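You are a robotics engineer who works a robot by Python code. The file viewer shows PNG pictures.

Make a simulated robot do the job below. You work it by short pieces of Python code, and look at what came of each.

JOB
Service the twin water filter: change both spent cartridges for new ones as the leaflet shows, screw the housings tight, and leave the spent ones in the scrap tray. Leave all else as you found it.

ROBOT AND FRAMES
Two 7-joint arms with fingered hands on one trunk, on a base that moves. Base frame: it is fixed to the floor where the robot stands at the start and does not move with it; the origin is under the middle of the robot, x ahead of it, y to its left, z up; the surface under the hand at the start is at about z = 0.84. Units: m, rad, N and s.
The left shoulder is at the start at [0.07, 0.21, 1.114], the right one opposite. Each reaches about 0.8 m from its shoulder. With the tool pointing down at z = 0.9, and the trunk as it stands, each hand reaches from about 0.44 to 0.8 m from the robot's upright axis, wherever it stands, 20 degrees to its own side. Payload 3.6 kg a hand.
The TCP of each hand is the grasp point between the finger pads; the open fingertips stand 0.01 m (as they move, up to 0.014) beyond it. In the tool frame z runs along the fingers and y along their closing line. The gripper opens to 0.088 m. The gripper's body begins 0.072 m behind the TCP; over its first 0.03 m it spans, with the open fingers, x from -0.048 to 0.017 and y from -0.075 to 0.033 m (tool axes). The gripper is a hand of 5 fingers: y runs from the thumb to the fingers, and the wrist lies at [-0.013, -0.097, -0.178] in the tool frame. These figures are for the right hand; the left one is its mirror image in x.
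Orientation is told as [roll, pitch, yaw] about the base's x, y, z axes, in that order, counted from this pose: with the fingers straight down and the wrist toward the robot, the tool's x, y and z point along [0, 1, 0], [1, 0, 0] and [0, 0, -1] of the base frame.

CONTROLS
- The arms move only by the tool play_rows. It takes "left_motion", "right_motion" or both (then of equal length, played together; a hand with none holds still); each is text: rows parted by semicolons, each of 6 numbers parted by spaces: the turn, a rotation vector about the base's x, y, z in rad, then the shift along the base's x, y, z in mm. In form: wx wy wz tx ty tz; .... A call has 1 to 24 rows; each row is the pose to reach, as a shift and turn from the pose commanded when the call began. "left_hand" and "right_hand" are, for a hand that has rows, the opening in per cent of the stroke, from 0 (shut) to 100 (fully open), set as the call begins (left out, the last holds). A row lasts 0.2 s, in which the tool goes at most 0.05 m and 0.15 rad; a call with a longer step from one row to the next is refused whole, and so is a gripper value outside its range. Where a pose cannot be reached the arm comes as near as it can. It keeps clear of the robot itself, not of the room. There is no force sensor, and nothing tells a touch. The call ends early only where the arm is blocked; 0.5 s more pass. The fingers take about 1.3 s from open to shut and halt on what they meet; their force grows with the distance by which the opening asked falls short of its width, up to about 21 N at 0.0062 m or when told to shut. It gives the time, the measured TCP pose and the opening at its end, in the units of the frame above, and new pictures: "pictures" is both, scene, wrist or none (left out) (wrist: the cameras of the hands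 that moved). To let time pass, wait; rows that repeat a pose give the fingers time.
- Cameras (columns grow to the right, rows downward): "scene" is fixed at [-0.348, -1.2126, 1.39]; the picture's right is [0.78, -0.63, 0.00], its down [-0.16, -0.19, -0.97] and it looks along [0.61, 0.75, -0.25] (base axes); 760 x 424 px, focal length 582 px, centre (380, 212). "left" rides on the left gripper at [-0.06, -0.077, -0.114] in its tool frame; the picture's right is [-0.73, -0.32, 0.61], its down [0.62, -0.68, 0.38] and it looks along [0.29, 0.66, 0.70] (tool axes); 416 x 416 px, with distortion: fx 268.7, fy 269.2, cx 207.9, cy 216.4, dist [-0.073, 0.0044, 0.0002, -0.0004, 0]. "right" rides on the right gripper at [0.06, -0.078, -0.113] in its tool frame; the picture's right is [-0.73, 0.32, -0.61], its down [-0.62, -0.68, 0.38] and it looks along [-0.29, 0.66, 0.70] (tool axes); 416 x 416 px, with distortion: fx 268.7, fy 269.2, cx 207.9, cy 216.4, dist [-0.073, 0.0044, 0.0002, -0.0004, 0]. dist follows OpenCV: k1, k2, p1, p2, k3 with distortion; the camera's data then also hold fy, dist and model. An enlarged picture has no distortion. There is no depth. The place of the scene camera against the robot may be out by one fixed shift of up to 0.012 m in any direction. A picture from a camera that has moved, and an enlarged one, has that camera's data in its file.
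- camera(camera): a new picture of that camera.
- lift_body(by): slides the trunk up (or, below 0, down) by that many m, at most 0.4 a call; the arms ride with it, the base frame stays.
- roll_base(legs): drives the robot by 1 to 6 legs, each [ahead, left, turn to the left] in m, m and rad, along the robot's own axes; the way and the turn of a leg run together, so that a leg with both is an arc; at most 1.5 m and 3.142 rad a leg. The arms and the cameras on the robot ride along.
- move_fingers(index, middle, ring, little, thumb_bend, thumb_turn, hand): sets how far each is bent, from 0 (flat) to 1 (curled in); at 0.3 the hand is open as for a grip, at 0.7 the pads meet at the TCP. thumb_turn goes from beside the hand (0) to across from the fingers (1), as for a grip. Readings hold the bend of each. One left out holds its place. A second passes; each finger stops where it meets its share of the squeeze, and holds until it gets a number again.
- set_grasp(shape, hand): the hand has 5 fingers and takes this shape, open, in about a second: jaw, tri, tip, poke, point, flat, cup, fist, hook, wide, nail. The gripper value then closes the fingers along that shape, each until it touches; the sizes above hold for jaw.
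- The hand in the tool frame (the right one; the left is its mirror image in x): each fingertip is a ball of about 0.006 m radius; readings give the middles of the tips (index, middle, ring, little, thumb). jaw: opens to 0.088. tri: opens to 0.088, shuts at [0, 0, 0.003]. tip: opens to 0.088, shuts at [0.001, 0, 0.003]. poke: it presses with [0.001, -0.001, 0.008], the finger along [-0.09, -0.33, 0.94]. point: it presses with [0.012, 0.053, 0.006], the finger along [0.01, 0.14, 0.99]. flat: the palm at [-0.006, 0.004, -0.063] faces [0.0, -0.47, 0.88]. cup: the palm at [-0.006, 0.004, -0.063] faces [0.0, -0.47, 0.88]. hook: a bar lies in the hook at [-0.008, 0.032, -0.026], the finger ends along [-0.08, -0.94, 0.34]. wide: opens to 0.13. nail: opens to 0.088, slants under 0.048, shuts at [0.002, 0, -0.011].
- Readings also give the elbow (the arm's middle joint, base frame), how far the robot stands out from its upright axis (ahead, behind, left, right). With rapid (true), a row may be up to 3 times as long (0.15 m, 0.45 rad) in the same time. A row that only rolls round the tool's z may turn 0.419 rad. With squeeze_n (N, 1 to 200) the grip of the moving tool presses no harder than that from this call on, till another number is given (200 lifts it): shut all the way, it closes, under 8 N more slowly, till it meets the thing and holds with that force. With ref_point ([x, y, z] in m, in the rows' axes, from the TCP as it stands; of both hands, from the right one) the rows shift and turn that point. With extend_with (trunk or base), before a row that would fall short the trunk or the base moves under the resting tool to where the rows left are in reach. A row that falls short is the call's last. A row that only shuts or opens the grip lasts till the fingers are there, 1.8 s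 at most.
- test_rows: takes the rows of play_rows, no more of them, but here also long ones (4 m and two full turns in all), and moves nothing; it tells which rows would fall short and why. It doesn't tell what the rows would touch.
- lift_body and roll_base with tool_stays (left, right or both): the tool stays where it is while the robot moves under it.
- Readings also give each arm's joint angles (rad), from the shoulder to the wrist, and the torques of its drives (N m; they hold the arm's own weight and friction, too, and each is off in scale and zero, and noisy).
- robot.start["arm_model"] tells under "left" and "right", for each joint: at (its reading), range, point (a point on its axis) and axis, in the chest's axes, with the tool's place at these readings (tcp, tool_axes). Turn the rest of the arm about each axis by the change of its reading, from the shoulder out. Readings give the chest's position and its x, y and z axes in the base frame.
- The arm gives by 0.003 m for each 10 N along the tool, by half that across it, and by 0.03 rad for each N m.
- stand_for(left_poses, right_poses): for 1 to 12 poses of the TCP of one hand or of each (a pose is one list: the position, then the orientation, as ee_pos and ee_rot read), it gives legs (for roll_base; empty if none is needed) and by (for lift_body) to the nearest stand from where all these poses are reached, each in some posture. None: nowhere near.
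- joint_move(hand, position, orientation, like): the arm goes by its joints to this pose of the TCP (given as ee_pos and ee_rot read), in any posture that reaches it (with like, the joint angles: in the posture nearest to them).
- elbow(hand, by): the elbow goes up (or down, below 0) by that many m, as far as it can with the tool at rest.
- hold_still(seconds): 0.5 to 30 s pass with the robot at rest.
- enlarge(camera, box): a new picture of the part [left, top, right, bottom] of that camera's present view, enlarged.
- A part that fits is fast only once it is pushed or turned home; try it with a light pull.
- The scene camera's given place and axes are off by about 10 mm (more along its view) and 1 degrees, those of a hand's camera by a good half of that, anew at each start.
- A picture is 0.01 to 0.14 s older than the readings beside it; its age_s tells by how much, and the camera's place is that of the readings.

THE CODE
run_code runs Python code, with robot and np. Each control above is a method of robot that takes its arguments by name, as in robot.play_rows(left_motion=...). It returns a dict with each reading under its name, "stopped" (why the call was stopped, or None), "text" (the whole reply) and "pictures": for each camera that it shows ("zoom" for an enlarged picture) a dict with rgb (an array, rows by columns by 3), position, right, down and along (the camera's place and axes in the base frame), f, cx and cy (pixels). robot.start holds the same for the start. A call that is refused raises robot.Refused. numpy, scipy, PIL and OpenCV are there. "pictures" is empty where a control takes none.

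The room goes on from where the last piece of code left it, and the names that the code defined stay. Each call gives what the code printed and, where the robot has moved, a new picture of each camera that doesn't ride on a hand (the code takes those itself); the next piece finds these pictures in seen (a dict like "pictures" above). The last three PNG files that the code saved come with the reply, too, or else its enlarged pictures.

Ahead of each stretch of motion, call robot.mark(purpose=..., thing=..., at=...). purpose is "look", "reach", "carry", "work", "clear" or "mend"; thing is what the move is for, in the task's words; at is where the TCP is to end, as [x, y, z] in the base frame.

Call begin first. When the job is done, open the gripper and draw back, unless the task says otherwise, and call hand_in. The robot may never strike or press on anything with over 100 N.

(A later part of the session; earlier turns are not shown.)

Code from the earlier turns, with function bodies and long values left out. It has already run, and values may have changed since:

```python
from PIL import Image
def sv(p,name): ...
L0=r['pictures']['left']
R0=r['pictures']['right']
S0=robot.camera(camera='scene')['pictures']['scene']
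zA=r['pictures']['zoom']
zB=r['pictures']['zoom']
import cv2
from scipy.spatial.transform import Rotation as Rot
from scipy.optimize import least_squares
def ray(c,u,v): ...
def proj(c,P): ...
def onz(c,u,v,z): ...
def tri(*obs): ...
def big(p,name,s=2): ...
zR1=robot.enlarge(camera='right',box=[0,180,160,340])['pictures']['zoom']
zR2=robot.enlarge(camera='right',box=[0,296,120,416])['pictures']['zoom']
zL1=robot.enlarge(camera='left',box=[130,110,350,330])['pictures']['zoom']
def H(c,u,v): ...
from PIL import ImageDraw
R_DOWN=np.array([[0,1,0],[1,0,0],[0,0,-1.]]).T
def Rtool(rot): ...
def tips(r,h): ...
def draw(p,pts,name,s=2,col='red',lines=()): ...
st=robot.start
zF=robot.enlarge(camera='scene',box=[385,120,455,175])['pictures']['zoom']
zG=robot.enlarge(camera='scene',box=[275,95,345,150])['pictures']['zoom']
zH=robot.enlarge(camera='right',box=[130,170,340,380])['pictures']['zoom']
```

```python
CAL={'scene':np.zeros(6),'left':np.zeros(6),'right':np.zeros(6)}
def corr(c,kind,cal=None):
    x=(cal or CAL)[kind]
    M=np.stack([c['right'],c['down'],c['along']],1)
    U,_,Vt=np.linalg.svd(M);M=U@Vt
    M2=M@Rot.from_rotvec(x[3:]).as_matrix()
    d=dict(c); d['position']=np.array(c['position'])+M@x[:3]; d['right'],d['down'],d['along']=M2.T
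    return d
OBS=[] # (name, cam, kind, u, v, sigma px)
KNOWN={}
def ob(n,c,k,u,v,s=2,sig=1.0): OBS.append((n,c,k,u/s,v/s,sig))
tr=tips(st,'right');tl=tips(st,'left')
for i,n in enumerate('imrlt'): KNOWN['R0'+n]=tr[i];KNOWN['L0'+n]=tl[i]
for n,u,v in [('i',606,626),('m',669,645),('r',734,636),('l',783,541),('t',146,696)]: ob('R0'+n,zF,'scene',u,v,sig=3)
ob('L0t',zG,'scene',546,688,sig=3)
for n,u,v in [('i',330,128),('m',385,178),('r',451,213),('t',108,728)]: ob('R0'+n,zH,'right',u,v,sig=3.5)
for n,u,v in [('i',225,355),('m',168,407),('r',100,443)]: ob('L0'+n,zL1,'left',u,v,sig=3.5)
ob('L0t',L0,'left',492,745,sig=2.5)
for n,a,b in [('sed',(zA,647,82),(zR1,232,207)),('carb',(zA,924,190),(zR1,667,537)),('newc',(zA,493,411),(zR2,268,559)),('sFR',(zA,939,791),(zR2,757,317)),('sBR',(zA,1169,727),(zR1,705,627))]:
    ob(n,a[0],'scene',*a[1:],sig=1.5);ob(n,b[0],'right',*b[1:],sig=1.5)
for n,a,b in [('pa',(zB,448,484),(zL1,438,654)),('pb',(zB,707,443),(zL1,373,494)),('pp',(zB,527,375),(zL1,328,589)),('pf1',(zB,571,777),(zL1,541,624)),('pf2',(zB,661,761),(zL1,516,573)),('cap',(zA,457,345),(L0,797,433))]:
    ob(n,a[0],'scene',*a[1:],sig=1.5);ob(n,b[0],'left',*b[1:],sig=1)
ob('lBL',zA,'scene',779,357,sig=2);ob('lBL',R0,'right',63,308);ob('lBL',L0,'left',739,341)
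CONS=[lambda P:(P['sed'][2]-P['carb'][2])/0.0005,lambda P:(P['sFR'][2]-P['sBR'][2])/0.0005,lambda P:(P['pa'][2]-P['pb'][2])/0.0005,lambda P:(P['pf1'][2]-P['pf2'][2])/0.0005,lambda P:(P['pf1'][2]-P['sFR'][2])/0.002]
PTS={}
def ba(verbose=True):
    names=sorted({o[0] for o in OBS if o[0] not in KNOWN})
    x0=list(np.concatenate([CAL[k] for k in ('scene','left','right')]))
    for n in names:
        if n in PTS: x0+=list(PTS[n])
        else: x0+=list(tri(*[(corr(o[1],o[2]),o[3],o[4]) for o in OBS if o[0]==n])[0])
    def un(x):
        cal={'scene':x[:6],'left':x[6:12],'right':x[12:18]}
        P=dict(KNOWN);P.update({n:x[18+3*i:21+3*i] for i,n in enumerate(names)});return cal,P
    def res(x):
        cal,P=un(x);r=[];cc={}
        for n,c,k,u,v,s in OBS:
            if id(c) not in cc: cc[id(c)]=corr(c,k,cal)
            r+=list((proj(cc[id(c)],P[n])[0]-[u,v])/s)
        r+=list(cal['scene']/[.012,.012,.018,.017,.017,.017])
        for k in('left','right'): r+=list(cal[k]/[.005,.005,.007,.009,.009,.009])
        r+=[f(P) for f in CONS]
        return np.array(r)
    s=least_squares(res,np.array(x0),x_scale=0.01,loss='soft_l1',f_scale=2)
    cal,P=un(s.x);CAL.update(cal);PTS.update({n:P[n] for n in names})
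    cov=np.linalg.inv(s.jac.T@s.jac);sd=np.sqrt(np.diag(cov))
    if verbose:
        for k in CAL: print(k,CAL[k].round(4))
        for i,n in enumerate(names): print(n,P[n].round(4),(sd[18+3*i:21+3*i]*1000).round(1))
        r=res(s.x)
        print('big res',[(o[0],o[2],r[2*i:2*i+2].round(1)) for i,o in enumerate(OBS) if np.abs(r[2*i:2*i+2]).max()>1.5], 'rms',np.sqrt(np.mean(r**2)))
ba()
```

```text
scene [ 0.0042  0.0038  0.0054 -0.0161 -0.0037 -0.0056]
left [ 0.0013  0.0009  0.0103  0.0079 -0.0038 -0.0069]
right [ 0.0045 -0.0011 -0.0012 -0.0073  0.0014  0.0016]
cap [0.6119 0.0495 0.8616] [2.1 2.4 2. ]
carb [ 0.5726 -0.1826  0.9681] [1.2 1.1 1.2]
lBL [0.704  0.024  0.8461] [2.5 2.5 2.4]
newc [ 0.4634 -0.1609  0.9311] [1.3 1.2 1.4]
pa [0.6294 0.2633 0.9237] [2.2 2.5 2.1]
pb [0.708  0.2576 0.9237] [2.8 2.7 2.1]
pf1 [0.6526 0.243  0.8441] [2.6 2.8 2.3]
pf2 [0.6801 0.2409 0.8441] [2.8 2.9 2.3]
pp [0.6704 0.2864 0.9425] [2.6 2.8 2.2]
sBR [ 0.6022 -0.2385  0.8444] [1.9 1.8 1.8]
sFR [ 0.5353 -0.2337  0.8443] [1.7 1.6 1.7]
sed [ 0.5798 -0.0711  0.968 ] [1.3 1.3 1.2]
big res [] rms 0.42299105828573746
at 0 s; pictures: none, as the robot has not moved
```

```python
cA=corr(zA,'scene');cB=corr(zB,'scene');cS=corr(S0,'scene');cL=corr(L0,'left');cL1=corr(zL1,'left');cR=corr(R0,'right');cR1=corr(zR1,'right')
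def width(c,P,u1,u2,s=2): return abs(u2-u1)/s/c['f']*((np.array(P)-c['position'])@c['along'])
def zat(c,P,u,v,s=2,rad=0):
    o,d=ray(c,u/s,v/s);D=np.linalg.norm(np.array(P)[:2]-o[:2])-rad;return o[2]+d[2]*D/np.linalg.norm(d[:2])
print('housing d',width(cA,PTS['carb'],803,1047),width(cA,PTS['sed'],532,762),'cart d',width(cA,PTS['carb'],832,1016),width(cA,PTS['newc'],398,588),'hole',width(cA,PTS['newc'],455,532))
print('collar d',width(cA,PTS['carb'],793,1043))
print('collar top/bot',zat(cA,PTS['carb'],918,571,rad=.028),zat(cA,PTS['carb'],918,642,rad=.028))
print('housing top (far edge)',zat(cA,PTS['carb'],925,129,rad=-.02), 'shoulder',zat(cA,PTS['carb'],804,185))
print('newc bottom',zat(cA,PTS['newc'],492,816,rad=.02))
for n,(u,v) in dict(a=(386,198),b=(549,57),c=(741,255),d=(515,418)).items():
    print('tray',n,onz(cL1,u/2,v/2,0.872).round(3))
print('tray FL',tri(H(cB,912,655),H(cL1,515,418)))
print('tray bottom d',onz(cL1,540/2,438/2,0.84),onz(cL1,755/2,290/2,0.84))
print('pleated top',[onz(cB,650/2,257/2,z).round(3) for z in (0.925,0.931,0.935)], 'dist by width',0.0405/(143/2/cB['f']))
print('pleated bottom L',onz(cL1,175/2,575/2,0.84))
print('table edge',[onz(cS,u/2,v/2,0.84).round(3) for u,v in [(460,462),(700,624),(1000,826)]])
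print('wall corner',onz(cB,848/2,420/2,0.84),onz(cB,1280/2,577/2,0.84),onz(cB,0,555/2,0.84))
print('pump barrel',onz(cB,382/2,372/2,0.927), width(cB,[.67,.33,.93],310,455))
print('leaflet',onz(cS,1001/2,577/2,0.84),tri(H(cS,873,303),H(cR,303,-3)))
print('knob',onz(cS,863/2,590/2,0.845))
print('spout stand',[onz(cS,u/2,v/2,0.855).round(3) for u,v in [(524,455),(572,478),(596,470)]])
print('board',[onz(cS,u/2,v/2,0.85).round(3) for u,v in [(850,656),(1128,812),(1211,775)]])
print('manifold',[onz(cS,u/2,v/2,0.842).round(3) for u,v in [(963,615),(1280,770)]])
```

```text
housing d 0.056769940343694744 0.05679849873748482 cart d 0.042810118947704236 0.04298086691039667 hole 0.017418561853160753
collar d 0.058165922483293796
collar top/bot 0.8843320300314043 0.8667870395273464
housing top (far edge) 0.9770823535423139 shoulder 0.9688788967146229
newc bottom 0.8409171134393159
tray a [0.907 0.187 0.872]
tray b [0.904 0.071 0.872]
tray c [0.725 0.078 0.872]
tray d [0.73  0.197 0.872]
tray FL (array([0.729 , 0.1959, 0.8745]), [0.0011, 0.0011])
tray bottom d [0.73334172 0.19709225 0.84      ] [0.72682721 0.07965196 0.84      ]
pleated top [array([0.822, 0.445, 0.925]), array([0.807, 0.424, 0.931]), array([0.797, 0.409, 0.935])] dist by width 1.9702825174825174
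pleated bottom L [0.8137722  0.42760708 0.84      ]
table edge [array([0.388, 0.453, 0.84 ]), array([ 0.337, -0.263,  0.84 ]), array([ 0.306, -0.708,  0.84 ])]
wall corner [0.95181195 0.52060187 0.84      ] [0.93915115 0.29154921 0.84      ] [0.65432489 0.54309597 0.84      ]
pump barrel [0.6758979  0.36612332 0.927     ] 0.03941270827767567
leaflet [ 0.69819116 -0.3792259   0.84      ] (array([0.8432, 0.0093, 1.0976]), [0.0095, 0.0095])
knob [ 0.53269474 -0.31356747  0.845     ]
spout stand [array([0.463, 0.381, 0.855]), array([0.463, 0.232, 0.855]), array([0.511, 0.245, 0.855])]
board [array([ 0.4  , -0.434,  0.85 ]), array([ 0.388, -0.767,  0.85 ]), array([ 0.487, -0.779,  0.85 ])]
manifold [array([ 0.577, -0.427,  0.842]), array([ 0.553, -0.805,  0.842])]
at 0 s; pictures: none, as the robot has not moved
```

```python
AM=robot.start['arm_model']
def fk(h,q,full=False):
    m=AM[h];R=np.eye(3);t=np.zeros(3);pts=[];axs=[]
    for i in range(7):
        a=np.array(m['axis'][i]);a=a/np.linalg.norm(a);p=np.array(m['point'][i])
        pts.append(R@p+t);axs.append(R@a)
        Ri=Rot.from_rotvec(a*(q[i]-m['at'][i])).as_matrix()
        t=R@(p-Ri@p)+t;R=R@Ri
    P=R@np.array(m['tcp'])+t;RT=R@np.array(m['tool_axes']).T
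    return (P,RT,np.array(pts),np.array(axs)) if full else (P,RT)
def ik(h,P,RT,q0,it=60):
    lo,hi=np.array(AM[h]['range']).T;lo=lo+.03;hi=hi-.03;q=np.clip(np.array(q0,float),lo,hi)
    for k in range(it):
        p,R,pts,axs=fk(h,q,True)
        e=np.r_[P-p,0.2*Rot.from_matrix(RT@R.T).as_rotvec()]
        if np.linalg.norm(e)<3e-4:break
        J=np.vstack([np.cross(axs,p-pts).T,0.2*axs.T]);free=np.ones(7,bool)
        for _ in range(3):
            Jf=J*free;dq=Jf.T@np.linalg.solve(Jf@Jf.T+1e-4*np.eye(6),e)
            bad=((q<=lo)&(dq<0))|((q>=hi)&(dq>0))
            if not bad.any():break
            free&=~bad
        q=np.clip(q+dq*min(1,0.3/np.abs(dq).max()),lo,hi)
    return q,np.linalg.norm(e)
def tochest(P,RT,base):
    x,y,th,z=base;Rb=Rot.from_rotvec([0,0,th]).as_matrix()
    return Rb.T@(np.array(P)-[x+0.006,y,z]),Rb.T@RT
def yawrange(h,P,base):
    q0=AM[h]['at'];s=1 if h=='right' else -1
    y0=0.3*s
    q,e=ik(h,*tochest(P,Rtool([0,0,y0]),base),q0,150)
    if e>1e-3:return None
    out=[]
    for d in(-1,1):
        qq=q;y=y0
        while abs(y)<4:
            qn,e=ik(h,*tochest(P,Rtool([0,0,y+d*.1]),base),qq,25)
            if e>1e-3:break
            qq=qn;y+=d*.1
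        out.append(round(y,1))
    return out
A=np.array([0.580,-0.071]);B=np.array([0.5726,-0.1826])
for bx in(0,0.08,0.14):
  for bz in(1.114,1.22,1.32,1.40):
    b=(bx,0,0,bz)
    print(b,[(h,n,yawrange(h,[*p,0.955],b)) for h in('left','right') for n,p in(('A',A),('B',B))])
for rot in([0,0,0],[0,0,0.5],[0,-0.5,0.4]):
    print(robot.stand_for(left_poses=[[0.81,0.427,0.915,*rot]]))
```

```text
(0, 0, 0, 1.114) [('left', 'A', [-2.0, 0.8]), ('left', 'B', [-1.6, 0.2]), ('right', 'A', [-1.2, 2.0]), ('right', 'B', [-1.3, 1.9])]
(0, 0, 0, 1.22) [('left', 'A', [-2.0, 0.8]), ('left', 'B', [-1.6, 0.1]), ('right', 'A', [-1.4, 2.1]), ('right', 'B', [-1.6, 2.1])]
(0, 0, 0, 1.32) [('left', 'A', [-1.7, 0.8]), ('left', 'B', [-1.3, -0.1]), ('right', 'A', [-1.4, 2.1]), ('right', 'B', [-1.7, 2.1])]
(0, 0, 0, 1.4) [('left', 'A', [-1.4, 0.6]), ('left', 'B', None), ('right', 'A', [-1.4, 1.7]), ('right', 'B', [-1.8, 1.8])]
(0.08, 0, 0, 1.114) [('left', 'A', [-2.4, 0.9]), ('left', 'B', [-2.2, 0.3]), ('right', 'A', [-1.5, 2.4]), ('right', 'B', [-1.5, 2.3])]
(0.08, 0, 0, 1.22) [('left', 'A', [-2.5, 1.0]), ('left', 'B', [-2.2, 0.2]), ('right', 'A', [-1.7, 2.7]), ('right', 'B', [-1.8, 2.6])]
(0.08, 0, 0, 1.32) [('left', 'A', [-1.1, 0.9]), ('left', 'B', [-2.0, 0.2]), ('right', 'A', [-1.8, 2.8]), ('right', 'B', [-1.9, 2.9])]
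(0.08, 0, 0, 1.4) [('left', 'A', [-2.2, 0.9]), ('left', 'B', [-1.7, 0.1]), ('right', 'A', [-1.8, 2.6]), ('right', 'B', [-2.0, 2.8])]
(0.14, 0, 0, 1.114) [('left', 'A', [-2.7, 1.0]), ('left', 'B', [-2.5, 0.2]), ('right', 'A', [-1.7, 2.7]), ('right', 'B', [-1.6, 2.6])]
(0.14, 0, 0, 1.22) [('left', 'A', [-2.9, 1.0]), ('left', 'B', [-2.6, 0.2]), ('right', 'A', [-1.7, 3.3]), ('right', 'B', [-1.5, 3.2])]
(0.14, 0, 0, 1.32) [('left', 'A', [-3.0, 0.9]), ('left', 'B', [-1.3, 0.1]), ('right', 'A', [-1.3, 4.0]), ('right', 'B', [-1.3, 4.0])]
(0.14, 0, 0, 1.4) [('left', 'A', [-2.8, 0.9]), ('left', 'B', [-2.2, 0.2]), ('right', 'A', [-1.3, 4.0]), ('right', 'B', [-1.3, 4.0])]
{'stopped': None, 'text': 'legs: [[0.225, 0.0, 0.0]]\nby: 0.0', 'legs': [[0.225, 0.0, 0.0]], 'by': 0.0, 'pictures': {}}
{'stopped': None, 'text': 'legs: [[0.225, 0.0, 0.0]]\nby: 0.0', 'legs': [[0.225, 0.0, 0.0]], 'by': 0.0, 'pictures': {}}
{'stopped': None, 'text': 'legs: [[0.15, 0.0, 0.0]]\nby: 0.0', 'legs': [[0.15, 0.0, 0.0]], 'by': 0.0, 'pictures': {}}
at 0 s; pictures: scene
```

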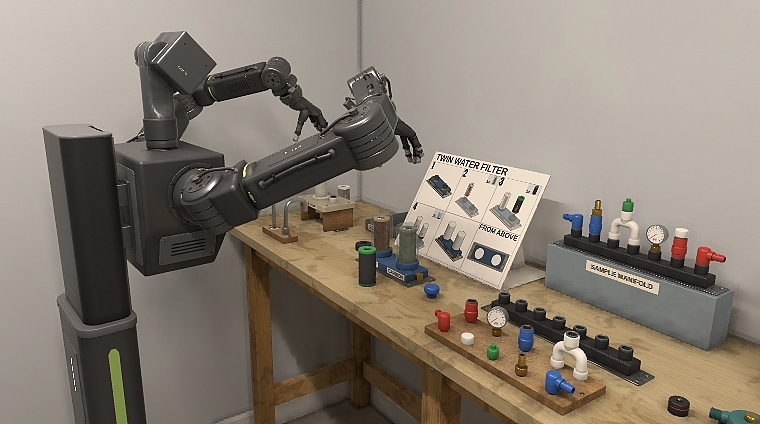

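```python
CMD={h:(np.array(st[h+'_ee_pos']),Rtool(st[h+'_ee_rot'])) for h in('left','right')}
LAST={'r':st}
def sync(r,hs=('left','right')):
    for h in hs: CMD[h]=(np.array(r[h+'_ee_pos']),Rtool(r[h+'_ee_rot']))
    LAST['r']=r
def RT(yaw,pitch=0,roll=0): return Rtool([roll,pitch,yaw])
def dense(h,wps,smooth=0.25,vp=0.04,vr=0.135,start=None):
    P=[(start or CMD[h])[0]]+[np.array(w[0],float) for w in wps];Rs=[(start or CMD[h])[1]]+[w[1] for w in wps]
    sp=[w[2] if len(w)>2 else 1 for w in wps]
    ps=[P[0]];qs=[Rot.from_matrix(Rs[0]).as_quat()]
    for i in range(len(wps)):
        rv=Rot.from_matrix(Rs[i+1]@Rs[i].T).as_rotvec()
        n=max(2,int(np.ceil(20*max(np.linalg.norm(P[i+1]-P[i])/vp,np.linalg.norm(rv)/vr)/sp[i])))
        for k in range(1,n+1):
            ps.append(P[i]+(P[i+1]-P[i])*k/n);q=(Rot.from_rotvec(rv*k/n)*Rot.from_matrix(Rs[i])).as_quat()
            qs.append(q if q@qs[-1]>0 else -q)
    X=np.c_[ps,qs];w=int(smooth*100)
    if w>1:
        Xp=np.vstack([X[:1]]*(w-1)+[X]+[X[-1:]]*(w-1));X=np.stack([np.convolve(Xp[:,j],np.ones(w)/w,'valid') for j in range(7)],1)
    return X
def sample(X,n=None):
    n=n or int(np.ceil((len(X)-1)/20));t=np.linspace(0,len(X)-1,n+1)[1:]
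    Y=np.stack([np.interp(t,np.arange(len(X)),X[:,j]) for j in range(7)],1)
    return [(y[:3],Rot.from_quat(y[3:]).as_matrix()) for y in Y]
def rowtxt(h,poses):
    p0,R0_=CMD[h]
    return '; '.join(' '.join('%.4f'%a for a in Rot.from_matrix(R@R0_.T).as_rotvec())+' '+' '.join('%.2f'%a for a in (p-p0)*1000) for p,R in poses)
def rep(r,hs):
    print('t',r['time'],'stopped',r['stopped'],'base',r['robot x, y, heading'],'chest',r['chest position'])
    for h in hs:
        e=np.array(r[h+'_ee_pos'])-CMD[h][0];er=Rot.from_matrix(Rtool(r[h+'_ee_rot'])@CMD[h][1].T).as_rotvec()
        print(h,r[h+'_ee_pos'],r[h+'_ee_rot'],'err mm',(e*1000).round(1),'rad',er.round(3),'w',r[h+'_grip_width'],'\n  q',r[h+'_joint angles'],'elbow',r[h+'_elbow'],'\n  tau',r[h+'_joint torques'])
def play(poses,grip={},pictures='wrist',quiet=False,**kw):
    hs=list(poses);n=len(poses[hs[0]]);i=0;nch=int(np.ceil(n/24));size=int(np.ceil(n/nch))
    while i<n:
        a={h+'_motion':rowtxt(h,poses[h][i:i+size]) for h in hs}
        if i==0: a.update({h+'_hand':g for h,g in grip.items() if g is not None})
        if i+size>=n and pictures: a['pictures']=pictures
        r=robot.play_rows(**a,**kw);LAST['r']=r
        for h in hs: CMD[h]=poses[h][i:i+size][-1]
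        if r['stopped']:
            print(r['text']);rep(r,hs);sync(r,hs);return r
        i+=size
    if not quiet: rep(r,hs)
    return r
def go(h,wps,grip=None,smooth=0.25,vp=0.04,vr=0.135,**kw):
    return play({h:sample(dense(h,wps,smooth,vp,vr))},{h:grip},**kw)
def test(h,poses):
    print(robot.test_rows(**{h+'_motion':rowtxt(h,poses)})['text'])
robot.mark(purpose='reach',thing='carbon housing',at=[0.573,-0.183,0.957])
r=robot.lift_body(by=0.10,tool_stays='right');sync(r);print(r['text'])
test('right',[(np.array([*B,1.02]),RT(-1.2)),(np.array([*B,.957]),RT(-1.2))]+[(np.array([*B,.957]),RT(y)) for y in np.arange(-1,2.3,0.2)])
zP=robot.enlarge(camera='scene',box=[250,130,400,250])['pictures']['zoom'];big(zP,'z1.png')
L1=robot.camera(camera='left')['pictures']['left'];big(L1,'z2.png')
```

```text
time: 2.0
left_ee_pos: [0.5332, 0.1938, 1.2509]
left_ee_rot: [-0.001, 0.001, 0.0]
left_grip_width: 0.0879
left_shape: jaw
left_bend: [0.3, 0.3, 0.3, 0.3, 0.3, 0.97]
left_fingertips: [[-0.0043, 0.0496, 0.0021], [0.0092, 0.0493, 0.0028], [0.0227, 0.05, 0.0009], [0.0363, 0.0487, -0.0167], [-0.0001, -0.0494, 0.001]]
left_joint angles: [2.241, 0.838, -1.745, 1.77, 1.553, -1.414, 0.932]
left_joint torques: [8.95, -4.54, 6.37, -3.05, -0.27, 0.36, -0.04]
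left_elbow: [0.2536, 0.4201, 1.3508]
right_ee_pos: [0.5414, -0.171, 1.1338]
right_ee_rot: [0.001, 0.002, 0.002]
right_grip_width: 0.0876
right_shape: jaw
right_bend: [0.3, 0.3, 0.3, 0.3, 0.3, 0.97]
right_fingertips: [[0.0052, 0.049, 0.0014], [-0.0082, 0.0501, 0.0026], [-0.0237, 0.0497, -0.0008], [-0.0354, 0.0478, -0.0159], [0.0001, -0.0496, 0.0015]]
right_joint angles: [2.016, 0.855, -1.798, 1.941, 1.3, -1.272, 1.141]
right_joint torques: [11.36, -1.24, 6.73, -1.31, -0.4, 0.18, 0.01]
right_elbow: [0.2751, -0.4218, 1.3035]
trunk travel left (down, up): [-0.75, 0.19]
robot x, y, heading: [-0.0024, 0.0001, 0.004]
stands out: [0.606, 0.267, 0.489, 0.492]
chest position: [0.0034, 0.0013, 1.2129]
chest axes: [[1.0, 0.0, -0.0027], [0.0, 1.0, 0.0], [0.0027, 0.0, 1.0]]
right hand would fall short: row 19 (row 19: joint 5, 6 at its end (1 is at the shoulder); short by 0.002 m and 0.052 rad; no clear posture reaches the last pose from here; it does with the base 0.1 m ahead and 0.0 to the left; it does with the tool turned by [-0.209, -0.157, 0.0] rad about the base axes; with extend_with the robot looks for a place from which the rows are in reach)
right fingertips at the last pose, as now bent (base frame): [[0.539, -0.146, 0.956], [0.55, -0.137, 0.955], [0.562, -0.129, 0.958], [0.573, -0.123, 0.974], [0.602, -0.223, 0.957]]
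at 2 s; pictures: scene, z1.png, z2.png
```

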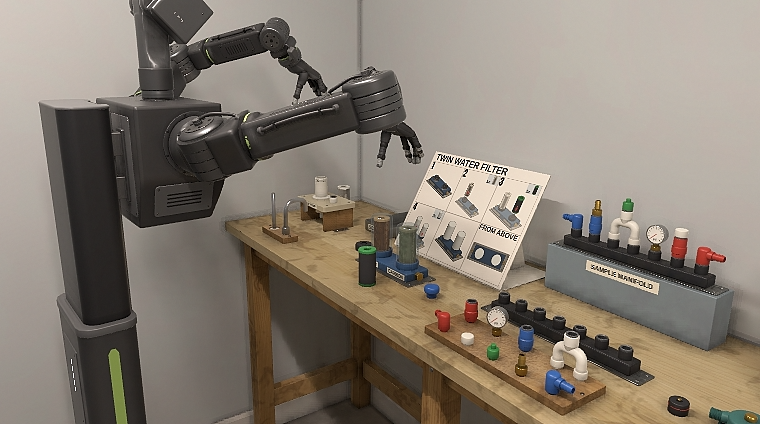

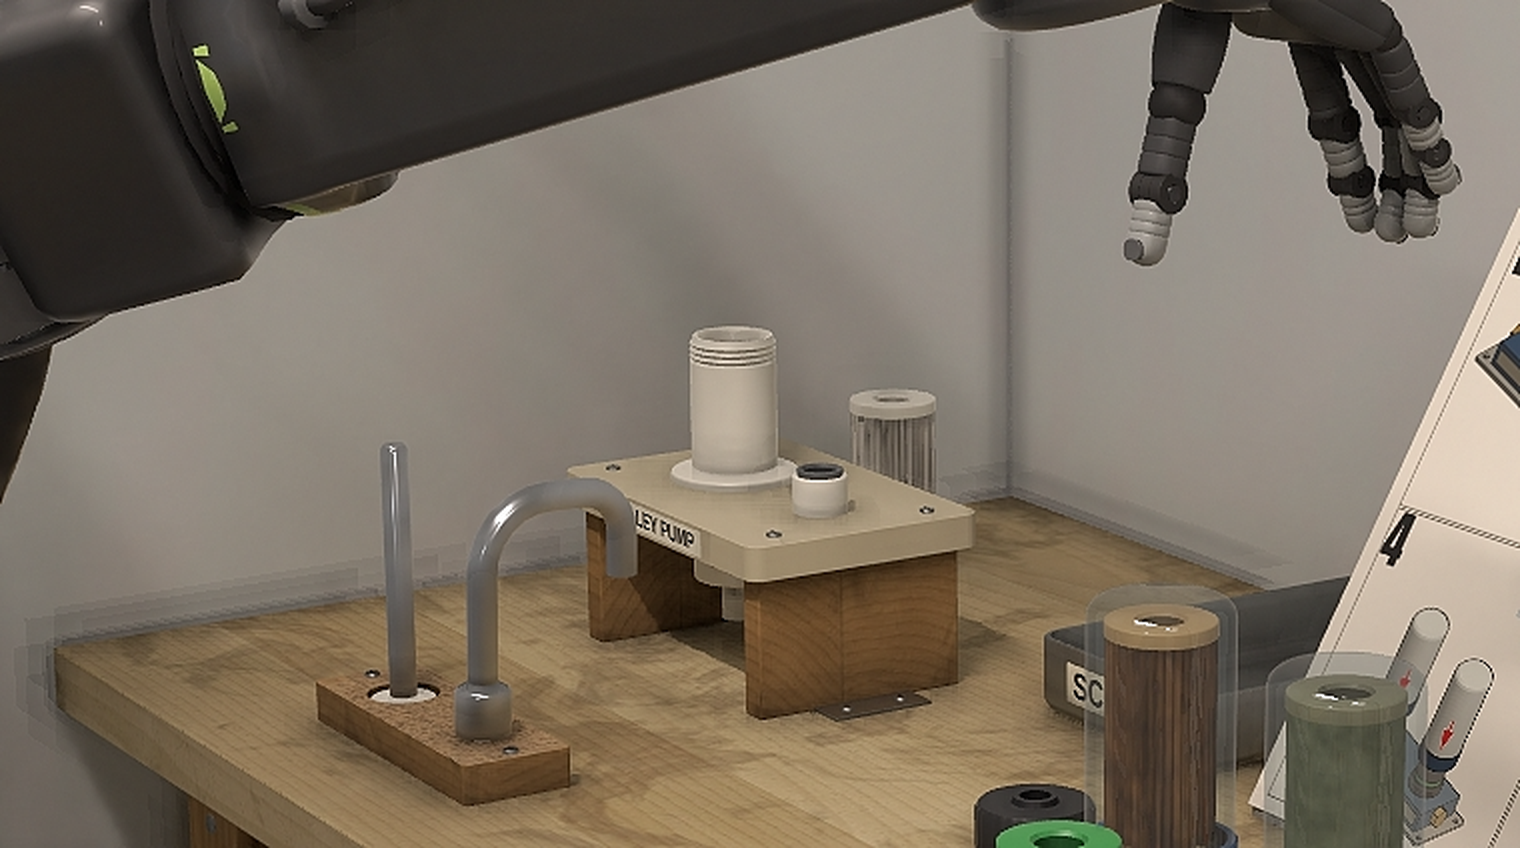

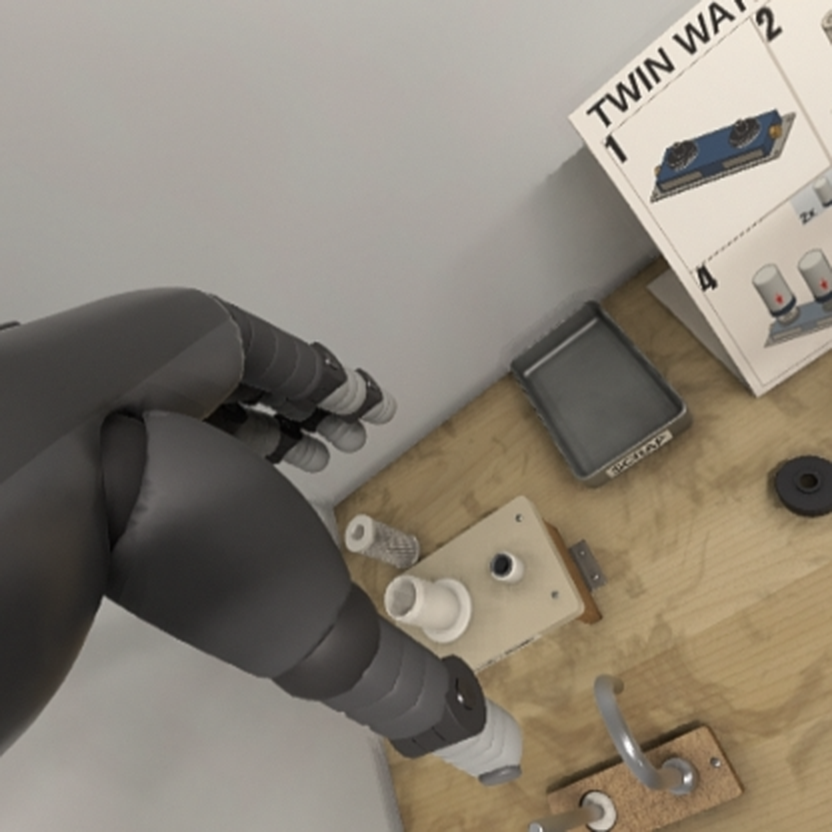

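```python
zL2=robot.enlarge(camera='left',box=[165,220,315,370])['pictures']['zoom'];big(zL2,'z1.png')
zL3=robot.enlarge(camera='left',box=[246,130,416,300])['pictures']['zoom'];big(zL3,'z2.png')
```

```text
at 2 s; pictures: z1.png, z2.png
```

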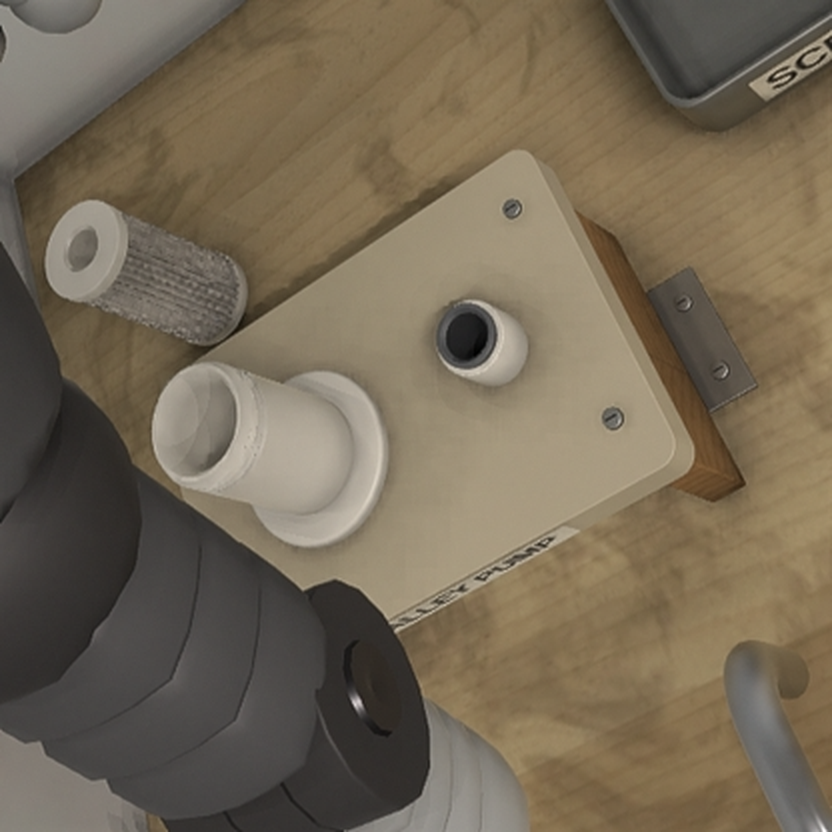

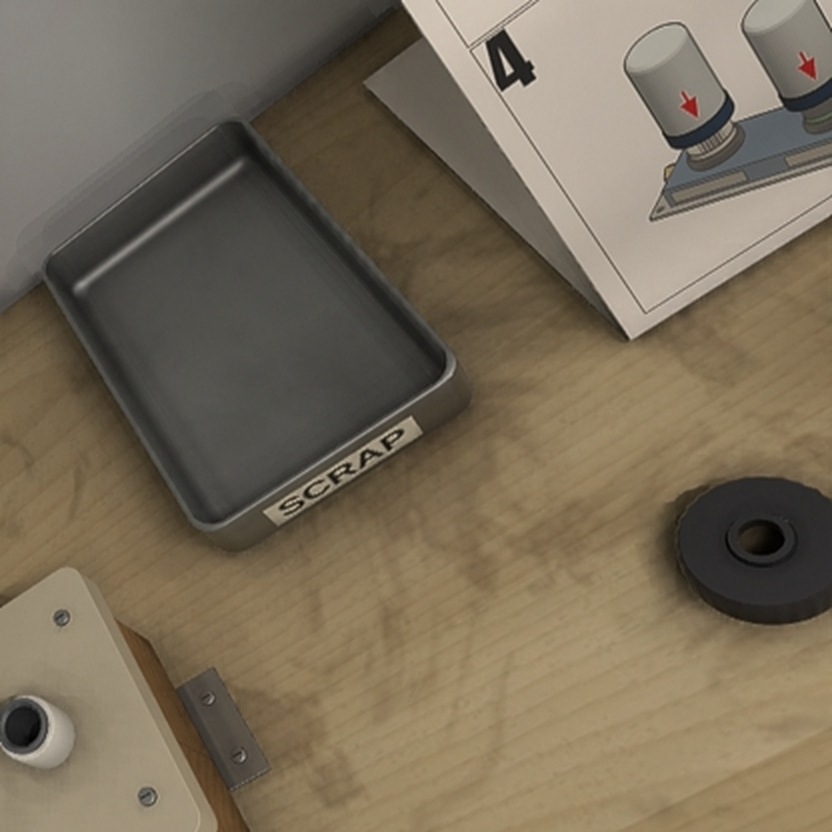

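```python
for n,u,v in [('pa',612,418),('pb',513,208),('pp',467,335),('pf1',722,370),('pf2',684,302),('pleat',81,248),('barrel',195,425)]: ob(n,zL2,'left',u,v,sig=1.2)
ob('cap',zL3,'left',761,537,sig=1.2);ob('lBL',zL3,'left',631,338,sig=2)
ob('pleat',zB,'scene',650,257,sig=1.5);ob('barrel',zP,'scene',733,334,sig=1.5)
CONS.append(lambda P:(P['pleat'][2]-P['newc'][2])/0.002)
ba()
robot.mark(purpose='reach',thing='carbon housing',at=[0.573,-0.183,0.957])
r=robot.set_grasp(shape='tri',hand='right');print(r['right_fingertips'],r['right_bend'])
r=go('right',[([*B,1.02],RT(-1.2))]);r1=r
W1=r['pictures']['right'];big(W1,'z1.png')
zF1=robot.enlarge(camera='scene',box=[340,180,466,290])['pictures']['zoom'];draw(corr(zF1,'scene'),tips(r,'right'),'z2.png')
```

```text
scene [ 0.006   0.0039  0.0053 -0.016  -0.0049 -0.0059]
left [ 0.0006  0.0005  0.0097  0.0063  0.0007 -0.0058]
right [ 0.0044 -0.0013 -0.0011 -0.0086  0.0016 -0.0004]
barrel [0.6742 0.3642 0.9909] [2.6 2.8 2.3]
cap [0.6105 0.0481 0.8622] [1.8 1.8 1.7]
carb [ 0.5724 -0.1829  0.9681] [1.1 1.  1.1]
lBL [0.7025 0.023  0.8466] [2.1 1.9 2. ]
newc [ 0.4632 -0.1613  0.9311] [1.2 1.1 1.3]
pa [0.6283 0.2624 0.924 ] [1.9 1.8 1.6]
pb [0.7068 0.2566 0.924 ] [2.3 2.  1.6]
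pf1 [0.6512 0.2418 0.8445] [2.2 2.1 1.9]
pf2 [0.6789 0.24   0.8445] [2.3 2.1 1.9]
pleat [0.8084 0.4271 0.9303] [3.7 3.7 2. ]
pp [0.6693 0.2857 0.9427] [2.1 2.  1.7]
sBR [ 0.6018 -0.239   0.8446] [1.8 1.7 1.6]
sFR [ 0.5349 -0.2342  0.8446] [1.6 1.5 1.6]
sed [ 0.5794 -0.0715  0.9681] [1.2 1.2 1.1]
big res [] rms 0.4121130475855461
[[0.0066, 0.0484, 0.0019], [-0.0076, 0.0493, 0.0031], [-0.0205, -0.0057, -0.045], [-0.0305, -0.0082, -0.0471], [0.0001, -0.0496, 0.0015]] [0.31, 0.3, 0.94, 0.93, 0.3, 0.97]
t 6.4 stopped None base [-0.0024, 0.0001, 0.004] chest [0.0036, 0.0009, 1.2142]
right [0.572, -0.1835, 1.0219] [-0.002, 0.0, -1.201] err mm [-0.6 -0.9  1.9] rad [-0.001  0.002 -0.001] w 0.0865 
  q [2.1, 0.276, -2.416, 1.56, 1.628, -1.368, 2.293] elbow [0.3392, -0.2741, 1.3481] 
  tau [14.61, 0.69, 4.33, -2.25, -0.4, -0.33, 0.01]
at 6 s; pictures: scene, z1.png, z2.png
```

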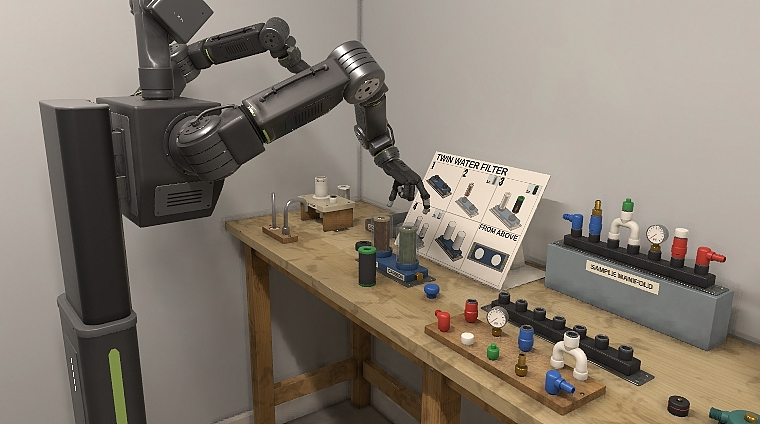

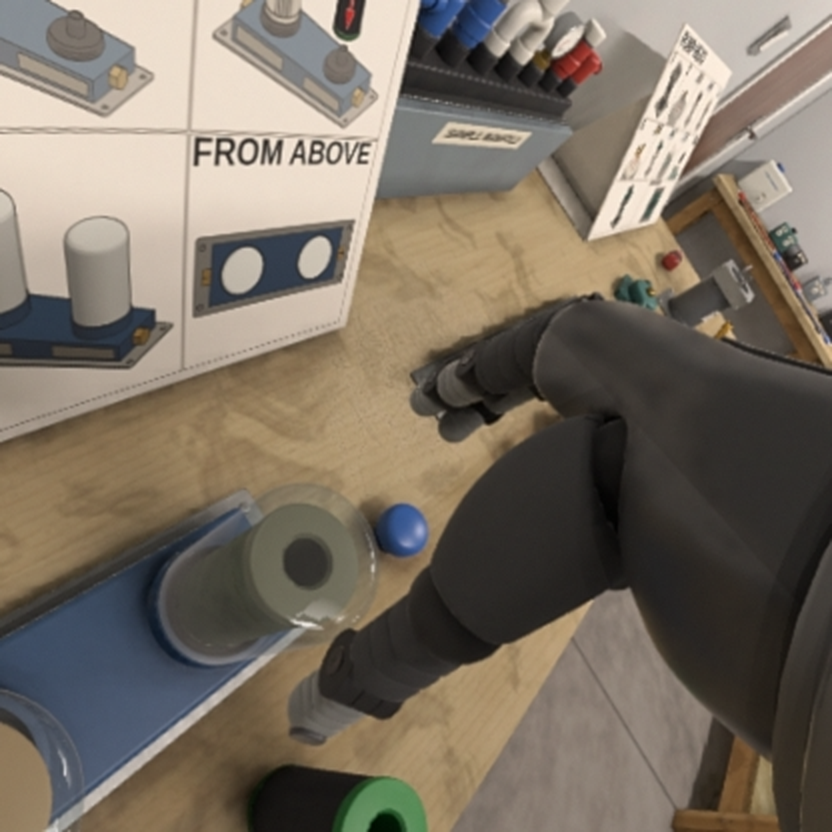

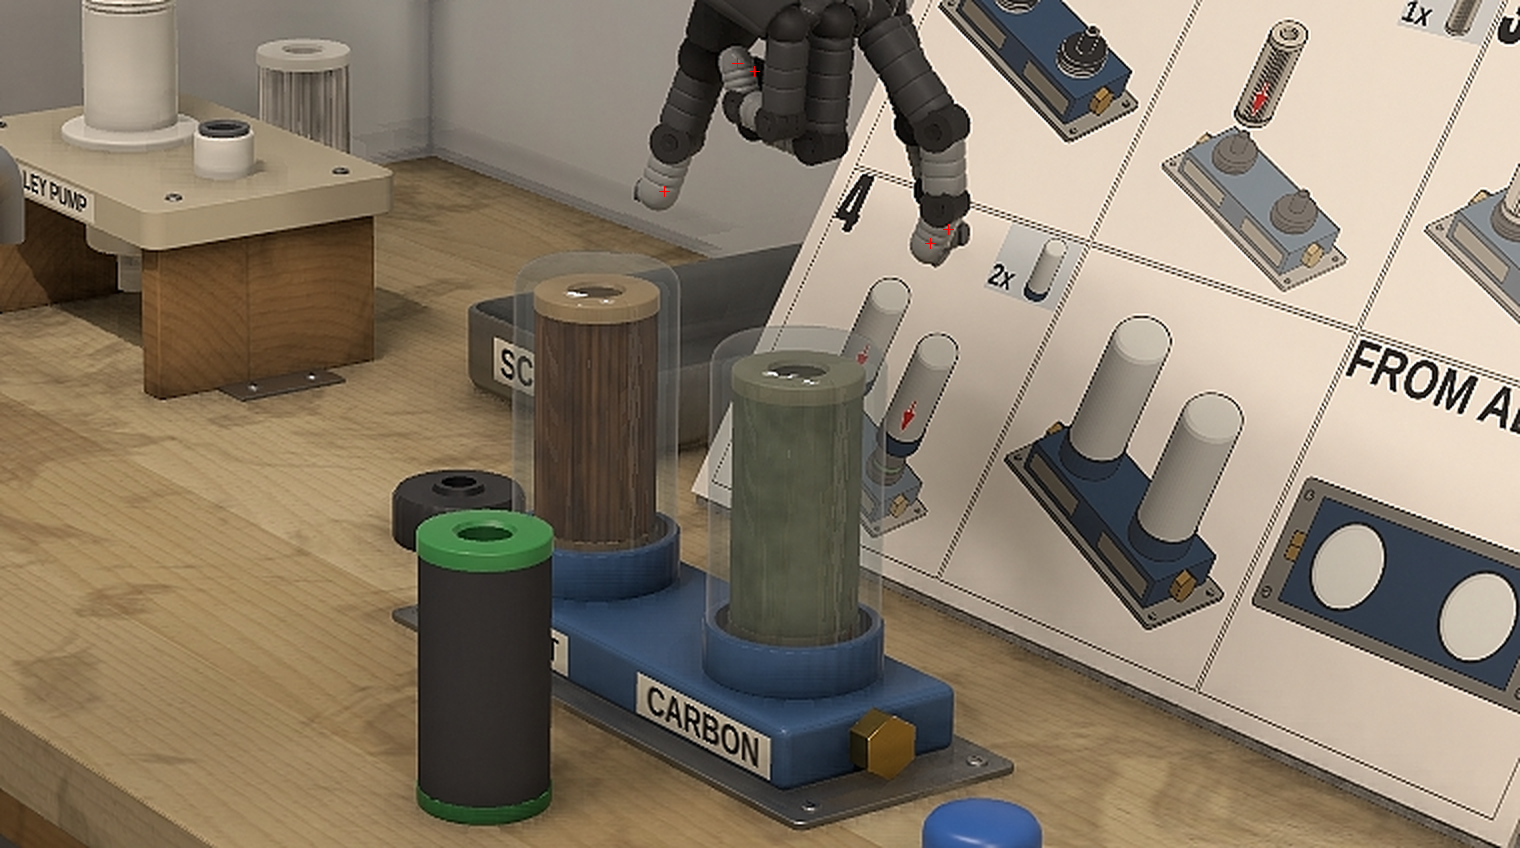

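```python
zW1=robot.enlarge(camera='right',box=[60,180,260,380])['pictures']['zoom'];draw(corr(zW1,'right'),[PTS['carb'],PTS['sBR']],'z1.png')
zF2=robot.enlarge(camera='scene',box=[360,170,480,240])['pictures']['zoom']
p,R=np.array(r1['right_ee_pos']),Rtool(r1['right_ee_rot'])
draw(corr(zF2,'scene'),tips(r1,'right'),'z2.png',lines=[np.array([p+R@[x,y,z] for y in(-0.02,0.02)]) for x in (-0.022,) for z in(-0.01,-0.02)])
print(proj(corr(zF2,'scene'),tips(r1,'right'))*2)
```

```text
[[850.17331491 481.78601625]
 [822.80820866 504.17635073]
 [545.43666789 233.09047349]
 [519.1620547  220.91367149]
 [404.20869143 422.50257446]]
at 6 s; pictures: z1.png, z2.png
```

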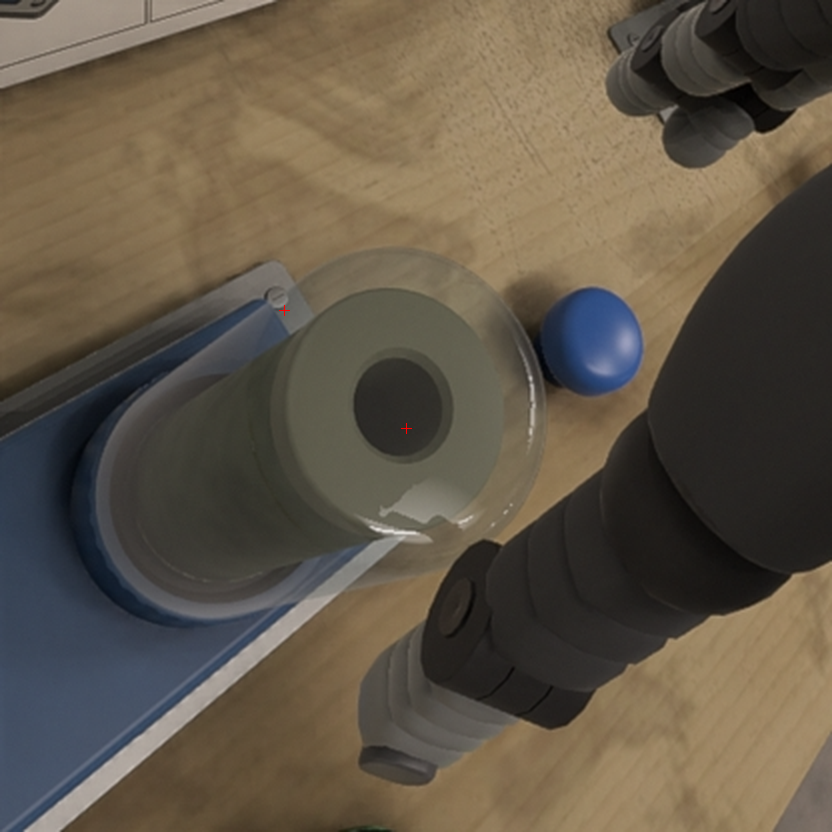

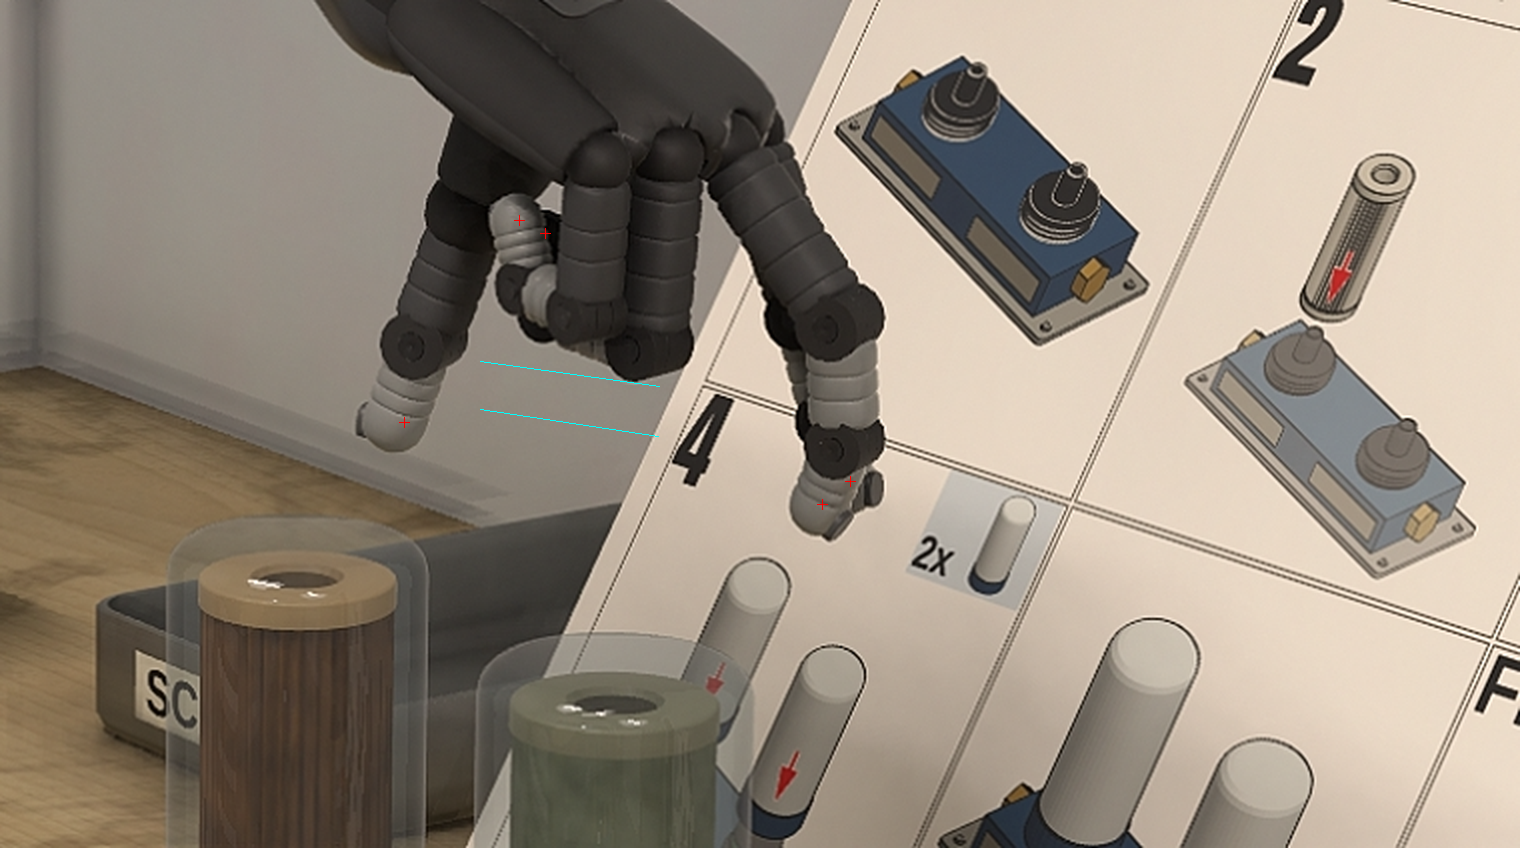

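```python
def ba(verbose=True,show=None):
    names=sorted({o[0] for o in OBS if o[0] not in KNOWN})
    key=lambda c:tuple(np.round(c['position'],4))
    groups=sorted({key(o[1]) for o in OBS if o[2]!='scene' and o[0] not in KNOWN})
    x0=list(np.concatenate([CAL[k] for k in ('scene','left','right')]))
    for n in names:
        if n in PTS: x0+=list(PTS[n])
        else: x0+=list(tri(*[(corr(o[1],o[2]),o[3],o[4]) for o in OBS if o[0]==n])[0])
    ng=len(x0);x0+=[0]*(6*len(groups))
    def un(x):
        cal={'scene':x[:6],'left':x[6:12],'right':x[12:18]}
        P=dict(KNOWN);P.update({n:x[18+3*i:21+3*i] for i,n in enumerate(names)});return cal,P
    def res(x):
        cal,P=un(x);r=[];cc={}
        for n,c,k,u,v,s in OBS:
            kk=(id(c),n in KNOWN)
            if kk not in cc:
                if k!='scene' and n not in KNOWN:
                    j=ng+6*groups.index(key(c));cc[kk]=corr(c,k,{k:cal[k]+x[j:j+6]})
                else: cc[kk]=corr(c,k,cal)
            r+=list((proj(cc[kk],P[n])[0]-[u,v])/s)
        r+=list(cal['scene']/[.012,.012,.018,.017,.017,.017])
        for k in('left','right'): r+=list(cal[k]/[.005,.005,.007,.009,.009,.009])
        r+=[f(P) for f in CONS]
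        r+=list(x[ng:]/np.tile([.0007]*3+[.0015]*3,len(groups)))
        return np.array(r)
    s=least_squares(res,np.array(x0),x_scale=0.01,loss='soft_l1',f_scale=2,max_nfev=30)
    cal,P=un(s.x);CAL.update(cal);PTS.update({n:P[n] for n in names})
    cov=np.linalg.inv(s.jac.T@s.jac);sd=np.sqrt(np.diag(cov))
    if verbose:
        for k in CAL: print(k,CAL[k].round(4))
        for i,n in enumerate(names):
            if show is None or n in show: print(n,P[n].round(4),(sd[18+3*i:21+3*i]*1000).round(1))
        r=res(s.x)
        print('big res',[(o[0],o[2],r[2*i:2*i+2].round(1)) for i,o in enumerate(OBS) if np.abs(r[2*i:2*i+2]).max()>1.5], 'rms',np.sqrt(np.mean(r**2)))
t1=tips(r1,'right');KNOWN['R1t']=t1[4];KNOWN['R1m']=t1[1];KNOWN['R1l']=t1[3]
ob('R1t',zF2,'scene',395,422,sig=2.5);ob('R1m',zF2,'scene',820,505,sig=2.5);ob('R1l',zF2,'scene',515,220,sig=2.5)
ob('carb',zW1,'right',403,405.5,sig=1);ob('sBR',zW1,'right',277,297,sig=1)
ba(show=['carb','sed','newc','sBR','sFR','pleat'])
```

```text
scene [ 0.0038  0.0084  0.0048 -0.0131 -0.0026 -0.0115]
left [ 0.0011  0.0014  0.0101  0.0114 -0.0024 -0.0076]
right [ 0.0037  0.0001 -0.0008 -0.0039  0.0068  0.0002]
carb [ 0.5738 -0.1839  0.9683] [0.7 0.8 0.8]
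newc [ 0.4646 -0.1621  0.9306] [0.9 1.  1.1]
pleat [0.811  0.4273 0.9306] [3.7 3.7 1.9]
sBR [ 0.6042 -0.2396  0.8447] [1.  1.1 1.2]
sFR [ 0.5369 -0.2351  0.8446] [1.1 1.2 1.2]
sed [ 0.5804 -0.0723  0.9682] [1.  1.1 0.9]
big res [('R0l', 'scene', array([-0.8,  1.7]))] rms 0.44648149725360475
at 6 s; pictures: none, as the robot has not moved
```

```python
B=np.array([0.5738,-0.1839]);A=np.array([0.5804,-0.0723])
def hold(h,grip,n=1,**kw): return play({h:[CMD[h]]*n},{h:grip},**kw)
r=go('right',[([*B,0.962],RT(-1.2))],grip=85,vp=0.025,pictures=None)
r=hold('right',0)
def ft(r,h):
    print(' tips',r[h+'_fingertips'],'bend',r[h+'_bend'])
ft(r,'right');g0=r
ZB=[360,205,450,285]
def zs(box=ZB,name='z1.png',pts=(),lines=()):
    z=robot.enlarge(camera='scene',box=box)['pictures']['zoom'];draw(corr(z,'scene'),pts,name,lines=lines);return z
zb0=zs()
big(r['pictures']['right'],'z2.png')
```

```text
t 7.6 stopped None base [-0.0024, 0.0001, 0.004] chest [0.0036, 0.001, 1.2142]
right [0.5729, -0.1838, 0.9626] [-0.004, 0.0, -1.201] err mm [-0.9  0.1  0.6] rad [-0.001  0.004 -0.001] w 0.0728 
  q [1.974, 0.255, -2.438, 1.529, 1.55, -1.311, 2.368] elbow [0.3544, -0.2681, 1.3112] 
  tau [14.15, -0.09, 4.36, -2.61, -0.43, -0.27, 0.06]
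t 9.0 stopped None base [-0.0024, 0.0001, 0.004] chest [0.0039, 0.0008, 1.2142]
right [0.5734, -0.1838, 0.9626] [-0.004, 0.0, -1.201] err mm [-0.4  0.1  0.6] rad [-0.001  0.004 -0.001] w 0.0486 
  q [1.974, 0.255, -2.438, 1.529, 1.55, -1.309, 2.368] elbow [0.3544, -0.2681, 1.3112] 
  tau [15.0, -0.09, 4.64, -2.1, -0.31, -0.27, 0.07]
 tips [[0.0084, 0.0315, 0.0028], [-0.0067, 0.0328, 0.0034], [-0.0208, -0.0059, -0.0492], [-0.0309, -0.007, -0.0536], [0.0007, -0.0315, 0.002]] bend [0.47, 0.47, 0.97, 0.98, 0.49, 1.0]
at 9 s; pictures: scene, z1.png, z2.png
```

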